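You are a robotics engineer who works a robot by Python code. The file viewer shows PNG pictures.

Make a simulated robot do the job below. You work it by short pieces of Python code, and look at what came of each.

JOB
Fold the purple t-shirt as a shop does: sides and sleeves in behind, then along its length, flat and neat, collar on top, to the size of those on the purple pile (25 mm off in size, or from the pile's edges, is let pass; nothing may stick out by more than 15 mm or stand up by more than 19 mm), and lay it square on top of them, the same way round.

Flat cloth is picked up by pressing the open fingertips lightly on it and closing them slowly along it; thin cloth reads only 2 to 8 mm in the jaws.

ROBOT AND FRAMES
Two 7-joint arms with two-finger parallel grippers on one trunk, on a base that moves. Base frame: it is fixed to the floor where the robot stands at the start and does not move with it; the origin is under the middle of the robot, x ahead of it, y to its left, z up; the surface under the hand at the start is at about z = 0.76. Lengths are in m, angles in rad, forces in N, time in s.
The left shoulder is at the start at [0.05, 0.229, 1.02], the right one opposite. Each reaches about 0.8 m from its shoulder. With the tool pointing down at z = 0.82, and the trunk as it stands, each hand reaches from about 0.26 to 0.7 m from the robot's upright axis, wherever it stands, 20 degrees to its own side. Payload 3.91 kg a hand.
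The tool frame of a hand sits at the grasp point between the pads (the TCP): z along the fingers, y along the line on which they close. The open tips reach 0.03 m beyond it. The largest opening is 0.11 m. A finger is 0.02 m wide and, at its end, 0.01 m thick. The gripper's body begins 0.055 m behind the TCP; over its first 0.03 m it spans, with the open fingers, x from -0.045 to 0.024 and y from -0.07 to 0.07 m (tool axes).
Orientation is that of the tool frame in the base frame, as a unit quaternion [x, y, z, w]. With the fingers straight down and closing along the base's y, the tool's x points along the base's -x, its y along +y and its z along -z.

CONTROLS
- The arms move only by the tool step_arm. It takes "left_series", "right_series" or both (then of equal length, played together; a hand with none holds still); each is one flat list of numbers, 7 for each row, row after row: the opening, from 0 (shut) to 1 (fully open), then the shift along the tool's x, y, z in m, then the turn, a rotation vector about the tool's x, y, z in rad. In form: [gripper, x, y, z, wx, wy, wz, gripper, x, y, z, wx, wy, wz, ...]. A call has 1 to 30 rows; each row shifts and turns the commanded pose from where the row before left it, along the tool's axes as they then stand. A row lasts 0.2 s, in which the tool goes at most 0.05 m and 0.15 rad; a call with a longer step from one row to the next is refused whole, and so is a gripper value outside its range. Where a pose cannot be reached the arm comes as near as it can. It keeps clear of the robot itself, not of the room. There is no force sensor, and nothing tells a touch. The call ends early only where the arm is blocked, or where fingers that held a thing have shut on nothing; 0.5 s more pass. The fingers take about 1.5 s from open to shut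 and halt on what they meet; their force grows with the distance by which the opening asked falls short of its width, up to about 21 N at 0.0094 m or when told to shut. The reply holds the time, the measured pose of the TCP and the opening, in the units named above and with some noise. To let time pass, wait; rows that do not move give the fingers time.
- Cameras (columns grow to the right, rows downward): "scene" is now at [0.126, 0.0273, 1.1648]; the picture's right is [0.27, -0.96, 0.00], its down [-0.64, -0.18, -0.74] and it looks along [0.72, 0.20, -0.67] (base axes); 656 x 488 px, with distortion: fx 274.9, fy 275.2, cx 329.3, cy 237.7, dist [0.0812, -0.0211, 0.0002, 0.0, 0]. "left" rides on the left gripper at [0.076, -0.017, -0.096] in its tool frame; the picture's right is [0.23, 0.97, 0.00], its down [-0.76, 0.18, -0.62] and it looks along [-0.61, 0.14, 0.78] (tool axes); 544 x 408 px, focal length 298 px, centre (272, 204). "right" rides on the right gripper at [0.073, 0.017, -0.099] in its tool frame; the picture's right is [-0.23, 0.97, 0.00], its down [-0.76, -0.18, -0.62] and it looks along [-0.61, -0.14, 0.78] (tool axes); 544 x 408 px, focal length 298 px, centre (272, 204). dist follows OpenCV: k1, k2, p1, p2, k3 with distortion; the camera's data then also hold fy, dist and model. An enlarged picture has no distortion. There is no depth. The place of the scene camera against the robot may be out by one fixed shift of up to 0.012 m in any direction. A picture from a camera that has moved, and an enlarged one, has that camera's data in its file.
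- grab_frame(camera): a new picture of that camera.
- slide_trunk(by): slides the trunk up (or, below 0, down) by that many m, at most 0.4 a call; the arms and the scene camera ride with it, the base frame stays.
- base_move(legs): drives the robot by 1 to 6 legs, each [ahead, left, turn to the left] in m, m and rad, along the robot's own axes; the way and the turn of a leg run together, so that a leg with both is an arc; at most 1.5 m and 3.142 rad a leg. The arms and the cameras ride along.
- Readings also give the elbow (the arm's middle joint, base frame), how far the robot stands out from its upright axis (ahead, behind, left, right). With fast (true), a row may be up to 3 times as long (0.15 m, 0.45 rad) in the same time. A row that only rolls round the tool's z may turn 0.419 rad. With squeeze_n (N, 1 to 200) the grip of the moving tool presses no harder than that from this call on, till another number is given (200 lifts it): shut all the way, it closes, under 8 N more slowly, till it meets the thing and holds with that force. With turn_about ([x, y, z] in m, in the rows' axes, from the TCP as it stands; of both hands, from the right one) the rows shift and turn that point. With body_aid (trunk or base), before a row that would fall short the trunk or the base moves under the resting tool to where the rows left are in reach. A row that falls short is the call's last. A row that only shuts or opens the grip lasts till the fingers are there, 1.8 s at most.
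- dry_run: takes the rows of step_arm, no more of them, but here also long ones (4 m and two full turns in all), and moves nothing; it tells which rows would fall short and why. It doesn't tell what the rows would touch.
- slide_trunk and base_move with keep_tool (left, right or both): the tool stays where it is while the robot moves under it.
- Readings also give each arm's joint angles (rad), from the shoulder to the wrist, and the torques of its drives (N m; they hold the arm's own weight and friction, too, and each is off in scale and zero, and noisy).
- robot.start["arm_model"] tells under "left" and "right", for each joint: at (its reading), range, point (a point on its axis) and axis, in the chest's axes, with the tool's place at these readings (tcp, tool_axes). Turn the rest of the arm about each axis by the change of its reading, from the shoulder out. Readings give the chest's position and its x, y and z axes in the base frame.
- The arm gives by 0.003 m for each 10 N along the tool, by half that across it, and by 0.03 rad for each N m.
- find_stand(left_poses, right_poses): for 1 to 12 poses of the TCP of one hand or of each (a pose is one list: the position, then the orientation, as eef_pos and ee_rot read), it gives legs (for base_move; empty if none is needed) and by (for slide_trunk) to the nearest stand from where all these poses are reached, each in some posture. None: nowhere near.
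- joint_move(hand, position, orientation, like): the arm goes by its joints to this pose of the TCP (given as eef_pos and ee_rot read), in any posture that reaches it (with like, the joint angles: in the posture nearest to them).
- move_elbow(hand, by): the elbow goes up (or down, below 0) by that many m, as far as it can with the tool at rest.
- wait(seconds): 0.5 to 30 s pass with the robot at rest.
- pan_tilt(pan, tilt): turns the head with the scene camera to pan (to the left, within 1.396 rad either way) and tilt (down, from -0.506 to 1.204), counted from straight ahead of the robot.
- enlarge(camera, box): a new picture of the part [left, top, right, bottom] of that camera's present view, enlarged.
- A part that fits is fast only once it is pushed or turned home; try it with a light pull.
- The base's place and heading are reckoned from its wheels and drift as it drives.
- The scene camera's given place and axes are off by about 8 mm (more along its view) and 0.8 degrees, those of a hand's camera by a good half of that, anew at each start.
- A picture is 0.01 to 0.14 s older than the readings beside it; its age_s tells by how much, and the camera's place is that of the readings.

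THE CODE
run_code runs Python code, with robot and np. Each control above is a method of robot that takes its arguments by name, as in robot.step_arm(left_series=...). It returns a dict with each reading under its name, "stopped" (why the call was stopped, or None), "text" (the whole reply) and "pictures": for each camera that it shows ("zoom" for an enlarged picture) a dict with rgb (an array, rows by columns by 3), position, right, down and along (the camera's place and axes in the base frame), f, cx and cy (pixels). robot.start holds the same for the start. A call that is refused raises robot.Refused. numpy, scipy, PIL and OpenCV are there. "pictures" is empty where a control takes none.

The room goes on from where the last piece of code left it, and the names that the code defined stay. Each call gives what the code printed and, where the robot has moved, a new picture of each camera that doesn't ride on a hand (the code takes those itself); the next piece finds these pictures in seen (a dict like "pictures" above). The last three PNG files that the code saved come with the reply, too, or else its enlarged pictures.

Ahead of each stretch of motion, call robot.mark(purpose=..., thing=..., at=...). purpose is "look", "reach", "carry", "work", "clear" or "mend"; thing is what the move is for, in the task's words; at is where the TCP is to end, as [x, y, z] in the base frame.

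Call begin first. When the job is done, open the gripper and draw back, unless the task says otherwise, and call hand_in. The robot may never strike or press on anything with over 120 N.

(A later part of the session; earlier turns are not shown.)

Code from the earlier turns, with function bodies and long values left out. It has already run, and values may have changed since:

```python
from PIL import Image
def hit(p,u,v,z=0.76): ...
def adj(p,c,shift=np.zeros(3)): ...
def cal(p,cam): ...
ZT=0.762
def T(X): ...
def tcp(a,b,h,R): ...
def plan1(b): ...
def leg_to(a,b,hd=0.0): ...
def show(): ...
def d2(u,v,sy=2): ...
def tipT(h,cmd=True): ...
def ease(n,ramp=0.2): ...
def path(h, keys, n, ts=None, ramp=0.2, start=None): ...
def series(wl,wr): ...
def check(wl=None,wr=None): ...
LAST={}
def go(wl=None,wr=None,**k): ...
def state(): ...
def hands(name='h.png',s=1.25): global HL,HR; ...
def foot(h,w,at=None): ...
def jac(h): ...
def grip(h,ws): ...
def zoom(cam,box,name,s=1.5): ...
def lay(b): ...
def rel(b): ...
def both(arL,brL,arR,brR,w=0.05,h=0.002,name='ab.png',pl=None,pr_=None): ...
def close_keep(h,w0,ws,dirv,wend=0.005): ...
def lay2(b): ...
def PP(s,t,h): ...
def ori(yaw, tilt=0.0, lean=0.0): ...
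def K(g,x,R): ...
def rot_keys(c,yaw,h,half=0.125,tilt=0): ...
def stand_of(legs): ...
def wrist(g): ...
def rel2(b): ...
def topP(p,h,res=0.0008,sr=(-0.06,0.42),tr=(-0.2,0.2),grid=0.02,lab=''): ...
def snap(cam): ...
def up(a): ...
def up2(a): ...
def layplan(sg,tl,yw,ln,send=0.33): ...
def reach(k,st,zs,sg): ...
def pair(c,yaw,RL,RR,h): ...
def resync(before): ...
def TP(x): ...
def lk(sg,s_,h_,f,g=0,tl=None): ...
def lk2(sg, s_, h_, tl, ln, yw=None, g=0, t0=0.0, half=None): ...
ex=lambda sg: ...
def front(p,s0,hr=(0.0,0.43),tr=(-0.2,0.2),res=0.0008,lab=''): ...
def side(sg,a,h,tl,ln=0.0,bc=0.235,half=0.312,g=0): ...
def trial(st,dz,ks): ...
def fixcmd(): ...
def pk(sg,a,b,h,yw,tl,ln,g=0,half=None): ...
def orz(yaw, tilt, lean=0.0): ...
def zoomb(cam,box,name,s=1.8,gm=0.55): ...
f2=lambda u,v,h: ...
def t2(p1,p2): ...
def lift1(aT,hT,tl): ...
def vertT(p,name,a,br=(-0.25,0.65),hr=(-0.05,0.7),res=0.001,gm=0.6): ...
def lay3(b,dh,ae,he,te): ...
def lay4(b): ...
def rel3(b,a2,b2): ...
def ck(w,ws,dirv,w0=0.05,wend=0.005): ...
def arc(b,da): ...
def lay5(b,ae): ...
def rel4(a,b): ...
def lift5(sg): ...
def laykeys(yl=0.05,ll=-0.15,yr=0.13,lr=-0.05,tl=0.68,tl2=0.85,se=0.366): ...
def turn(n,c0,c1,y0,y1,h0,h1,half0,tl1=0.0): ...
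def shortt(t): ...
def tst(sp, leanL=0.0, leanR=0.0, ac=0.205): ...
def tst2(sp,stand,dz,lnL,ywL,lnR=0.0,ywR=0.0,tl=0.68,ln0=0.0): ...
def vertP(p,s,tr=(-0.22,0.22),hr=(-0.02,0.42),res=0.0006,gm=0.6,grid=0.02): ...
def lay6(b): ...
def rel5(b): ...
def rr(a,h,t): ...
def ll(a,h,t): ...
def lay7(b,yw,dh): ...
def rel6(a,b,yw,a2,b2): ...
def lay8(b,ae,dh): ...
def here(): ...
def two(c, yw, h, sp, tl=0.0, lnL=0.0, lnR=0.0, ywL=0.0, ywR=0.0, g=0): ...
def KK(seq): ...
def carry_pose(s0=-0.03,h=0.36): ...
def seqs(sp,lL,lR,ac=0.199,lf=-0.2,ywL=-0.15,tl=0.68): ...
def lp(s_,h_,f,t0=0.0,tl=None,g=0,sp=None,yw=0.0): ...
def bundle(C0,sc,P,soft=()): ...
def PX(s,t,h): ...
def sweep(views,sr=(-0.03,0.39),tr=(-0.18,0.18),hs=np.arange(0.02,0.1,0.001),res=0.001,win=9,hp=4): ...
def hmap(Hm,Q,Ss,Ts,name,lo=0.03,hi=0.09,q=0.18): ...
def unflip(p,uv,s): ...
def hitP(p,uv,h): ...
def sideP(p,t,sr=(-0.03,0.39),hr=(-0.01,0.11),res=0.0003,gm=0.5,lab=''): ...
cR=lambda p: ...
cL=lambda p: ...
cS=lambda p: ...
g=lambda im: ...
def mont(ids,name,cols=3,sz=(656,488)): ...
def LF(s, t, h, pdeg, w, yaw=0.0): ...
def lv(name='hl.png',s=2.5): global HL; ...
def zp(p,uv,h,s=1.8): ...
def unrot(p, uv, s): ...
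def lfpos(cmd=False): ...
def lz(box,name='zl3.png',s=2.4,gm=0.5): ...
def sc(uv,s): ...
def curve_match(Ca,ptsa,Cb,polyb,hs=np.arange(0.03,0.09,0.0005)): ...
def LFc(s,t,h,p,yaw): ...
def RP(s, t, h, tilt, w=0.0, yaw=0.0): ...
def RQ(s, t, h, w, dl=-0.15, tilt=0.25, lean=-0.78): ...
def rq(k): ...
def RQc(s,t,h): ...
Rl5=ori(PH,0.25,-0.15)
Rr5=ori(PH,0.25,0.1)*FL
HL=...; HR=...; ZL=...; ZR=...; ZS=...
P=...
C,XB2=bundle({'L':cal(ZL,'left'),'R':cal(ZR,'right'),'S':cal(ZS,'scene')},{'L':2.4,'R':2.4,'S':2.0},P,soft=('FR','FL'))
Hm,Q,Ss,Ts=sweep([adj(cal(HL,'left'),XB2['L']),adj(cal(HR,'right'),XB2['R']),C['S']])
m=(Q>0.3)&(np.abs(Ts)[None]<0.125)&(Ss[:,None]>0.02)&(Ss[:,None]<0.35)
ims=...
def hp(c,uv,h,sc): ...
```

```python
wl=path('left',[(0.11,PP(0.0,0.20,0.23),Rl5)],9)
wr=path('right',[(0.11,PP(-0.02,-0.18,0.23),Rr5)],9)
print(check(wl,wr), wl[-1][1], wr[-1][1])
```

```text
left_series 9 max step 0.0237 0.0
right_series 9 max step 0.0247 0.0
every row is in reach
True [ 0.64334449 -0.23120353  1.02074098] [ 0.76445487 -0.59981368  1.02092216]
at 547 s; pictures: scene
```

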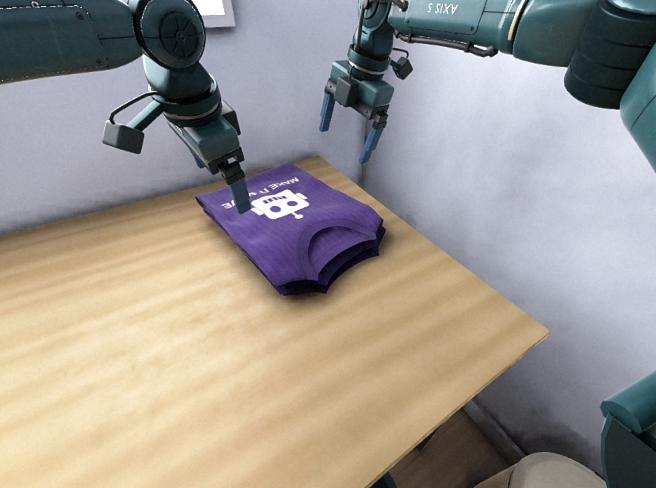

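```python
print(LAST['text'][:2500])
sc=cS(robot.grab_frame(camera='scene')['pictures']['scene'])
# foot of the right wall on the floor, and table's right edge
for uv in [(470,402),(500,430),(520,452)]:
    X=hit(sc,uv[0],uv[1],0.0); print('wall foot',TP(T(X)).round(3))
for uv in [(320,156),(548,334)]: print('table corner',hitP(sc,uv,0).round(3))
```

```text
t: 546.8
left_eef_pos: [0.8227, -0.2324, 0.9637]
left_ee_rot: [0.563, 0.813, 0.065, 0.133]
left_gripper_width: 0.1088
left_joint angles: [1.878, 0.072, -1.705, 1.19, 1.658, -1.405, -0.122]
left_joint torques: [15.99, 1.66, 6.29, -1.8, -0.02, 0.07, -0.05]
left_elbow: [0.6081, 0.0311, 1.1352]
right_eef_pos: [0.9061, -0.4789, 0.9658]
right_ee_rot: [0.825, -0.549, 0.03, -0.13]
right_gripper_width: 0.1085
right_joint angles: [1.943, 0.595, -1.977, 0.944, -1.096, 1.358, 1.482]
right_joint torques: [16.64, -2.28, 4.78, -2.22, 0.11, -0.26, 0.04]
right_elbow: [0.5789, -0.5901, 1.1331]
left joints allow a turn about the tool's z of: [2.793, -3.142]
right joints allow a turn about the tool's z of: [1.571, -4.538]
trunk travel left (down, up): [-0.263, 0.24]
robot x, y, heading: [0.2687, -0.2104, 0.028]
stands out: [0.7, 0.3, 0.3, 0.45]
chest position: [0.2672, -0.2103, 1.0437]
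chest axes: [[0.9996, 0.0269, 0.0], [-0.0269, 0.9996, -0.0001], [0.0, 0.0001, 1.0]]
head pan, tilt: [-0.401, 0.723]
wall foot [-0.302 -0.388 -0.762]
wall foot [-0.41  -0.382 -0.762]
wall foot [-0.478 -0.37  -0.762]
table corner [ 0.433 -0.294  0.   ]
table corner [-0.291 -0.144  0.   ]
at 547 s; pictures: none, as the robot has not moved
```

```python
for uv in [(470,402),(500,430),(520,452)]: print(hit(sc,uv[0],uv[1],0.0).round(3))
print(hit(sc,320,156,ZT).round(3),hit(sc,548,334,ZT).round(3))
wl=path('left',[(0.11,PP(0.02,0.20,0.23),Rl5)],8)
wr=path('right',[(0.11,PP(0.02,-0.14,0.23),Rr5)],8)
print(check(wl,wr), wl[-1][1], wr[-1][1])
```

```text
[ 0.582 -0.89   0.   ]
[ 0.479 -0.924  0.   ]
[ 0.411 -0.937  0.   ]
[ 1.234 -0.537  0.762] [ 0.504 -0.658  0.762]
left_series 8 max step 0.0243 0.0
right_series 8 max step 0.0212 0.0
every row is in reach
True [ 0.66199727 -0.22398731  1.02074098] [ 0.787328   -0.54807568  1.02092216]
at 547 s; pictures: scene
```

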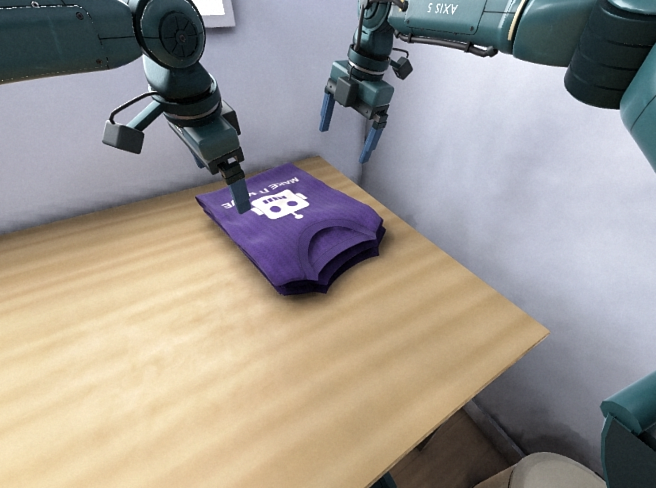

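```python
robot.mark(purpose='clear',thing='purple t-shirt',at=[float(v) for v in wl[-1][1]])
r=go(wl,wr); state()
ZS2=zoomb('scene',[180,145,410,320],'zs.png',2.0,0.55)
HL2=robot.grab_frame(camera='left')['pictures']['left']; HR2=robot.grab_frame(camera='right')['pictures']['right']
Image.fromarray((255*(np.hstack([HL2['rgb'],HR2['rgb']])/255.)**0.6).astype(np.uint8)).save('hands.png')
im=topP(adj(cal(ZS2,'scene'),XB2['S']),0.06,lab='S'); Image.fromarray((255*(im/255.)**0.6).astype(np.uint8)).save('top.png')
```

```text
left cmd [ 0.2379 -0.1718  0.23  ] meas [ 0.2392 -0.1727  0.2274] dR [-0.008 -0.002 -0.007] w 0.1088 q [2.1, 0.246, -1.606, 1.801, 1.799, -1.484, 0.318] tau [11.52, 2.57, 6.11, -2.87, -0.09, -0.02, -0.08]
right cmd [ 0.311  -0.5038  0.23  ] meas [ 0.3116 -0.5035  0.2284] dR [ 0.    -0.001 -0.015] w 0.1085 q [2.255, 1.014, -2.042, 1.473, -1.154, 1.475, 1.604] tau [12.37, -5.62, 6.08, -2.18, 0.14, -0.22, -0.03]
at 549 s; pictures: scene, zs.png, hands.png, top.png
```

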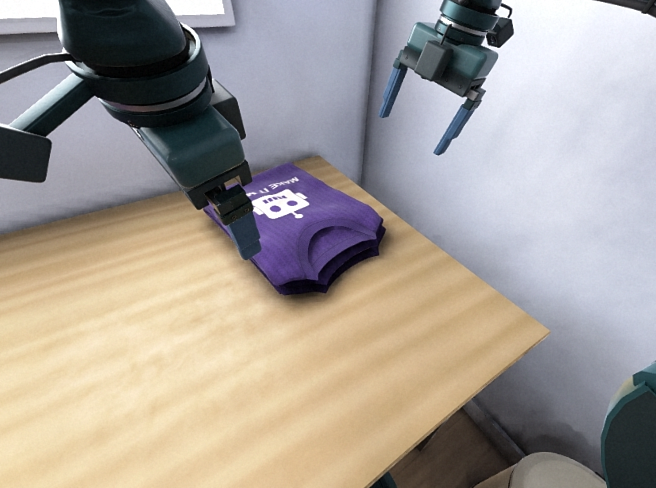

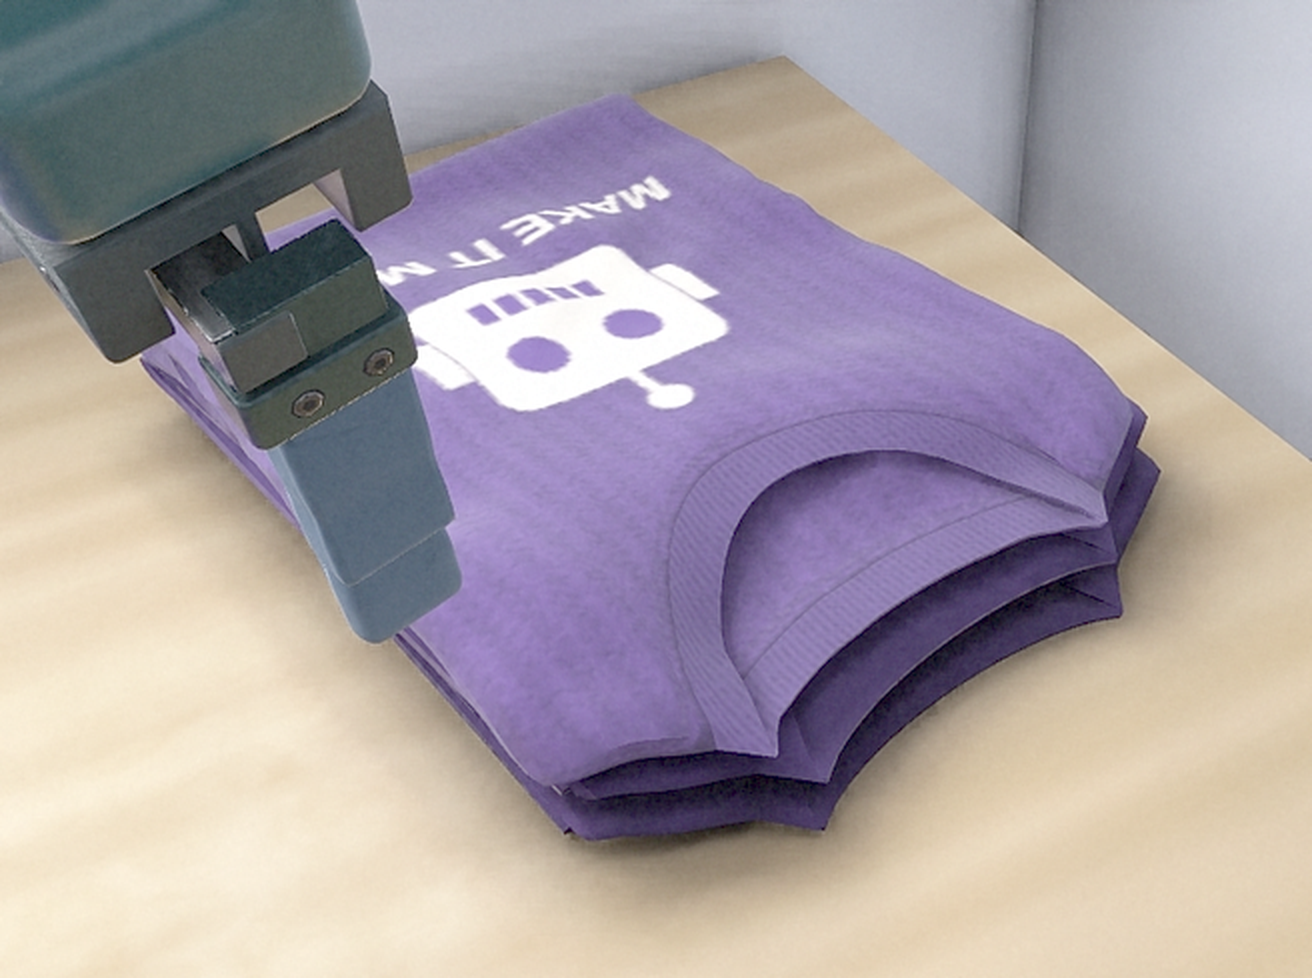

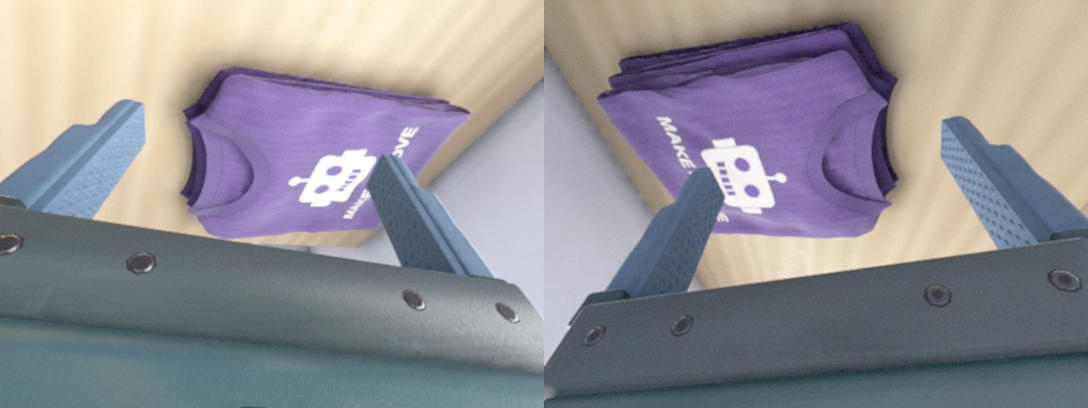

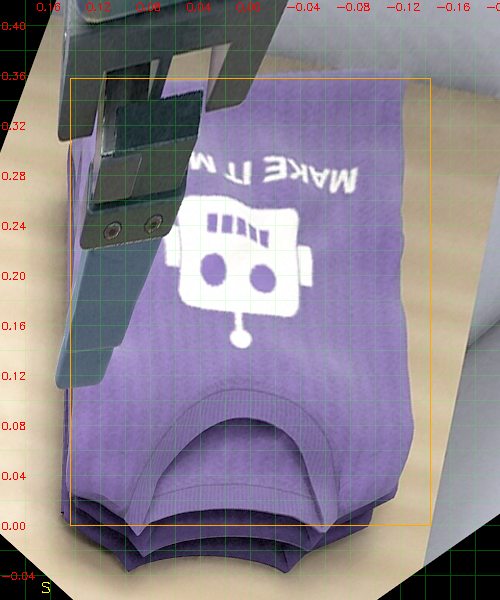

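```python
a=zoomb('left',[165,40,485,280],'zl.png',2.2,0.55); b=zoomb('right',[45,10,365,250],'zr.png',2.2,0.55)
```

```text
at 549 s; pictures: zl.png, zr.png
```

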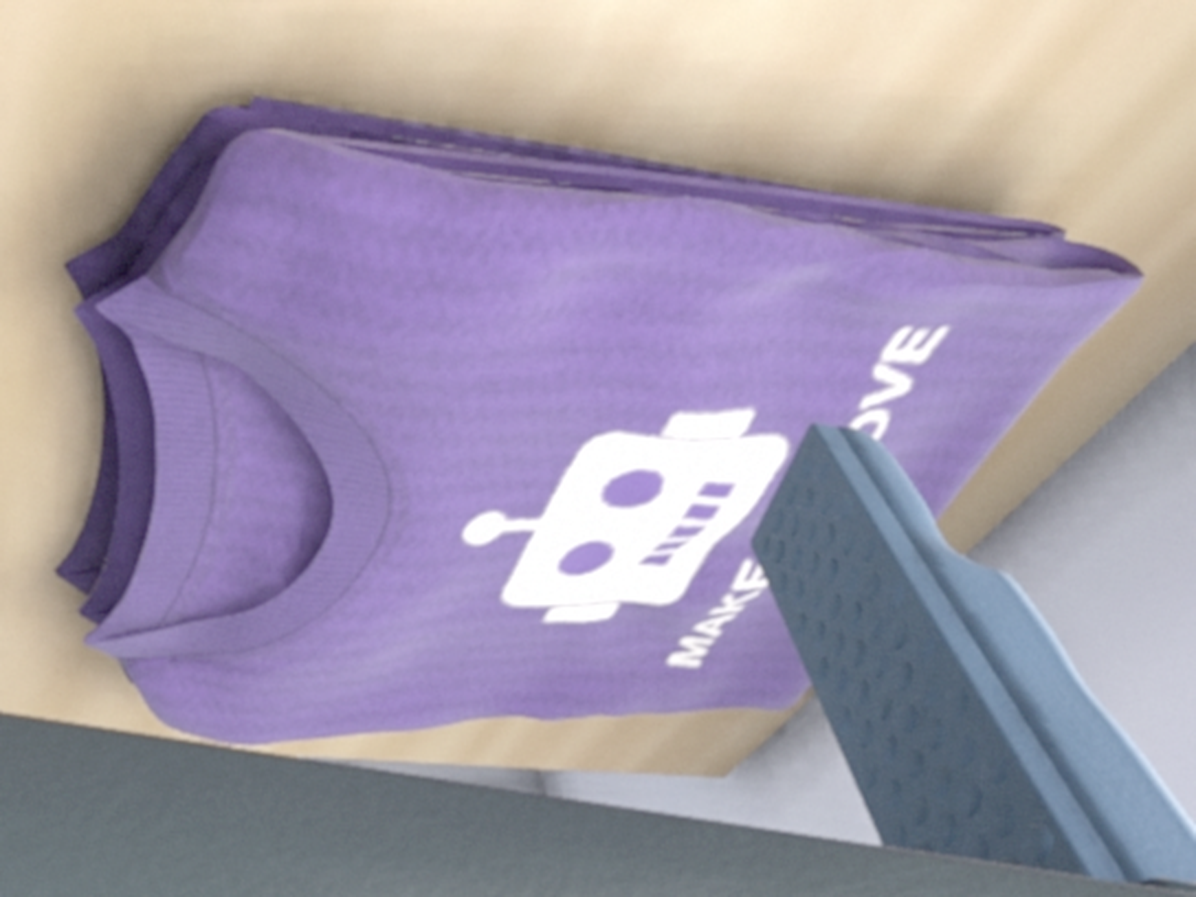

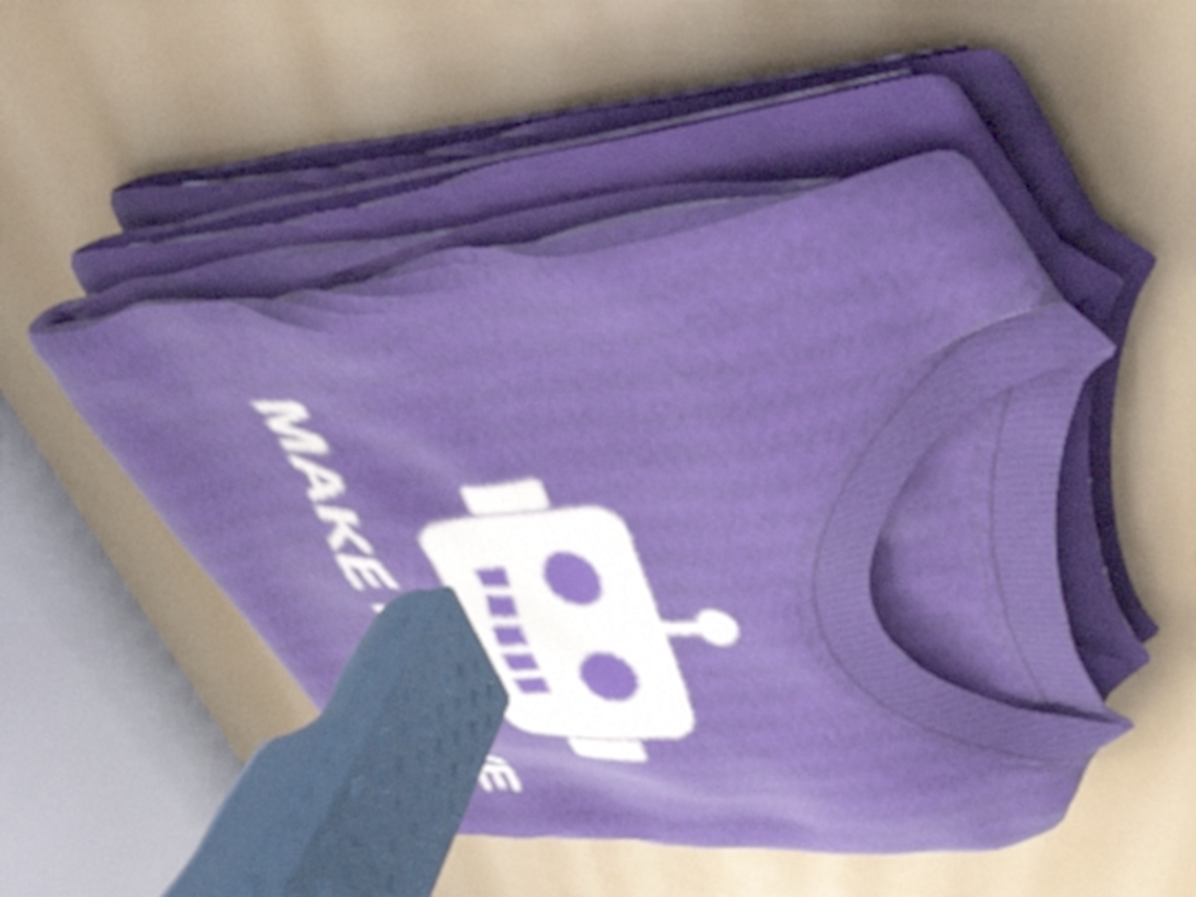

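Request:
hand_in()

```text
Handed in.
```

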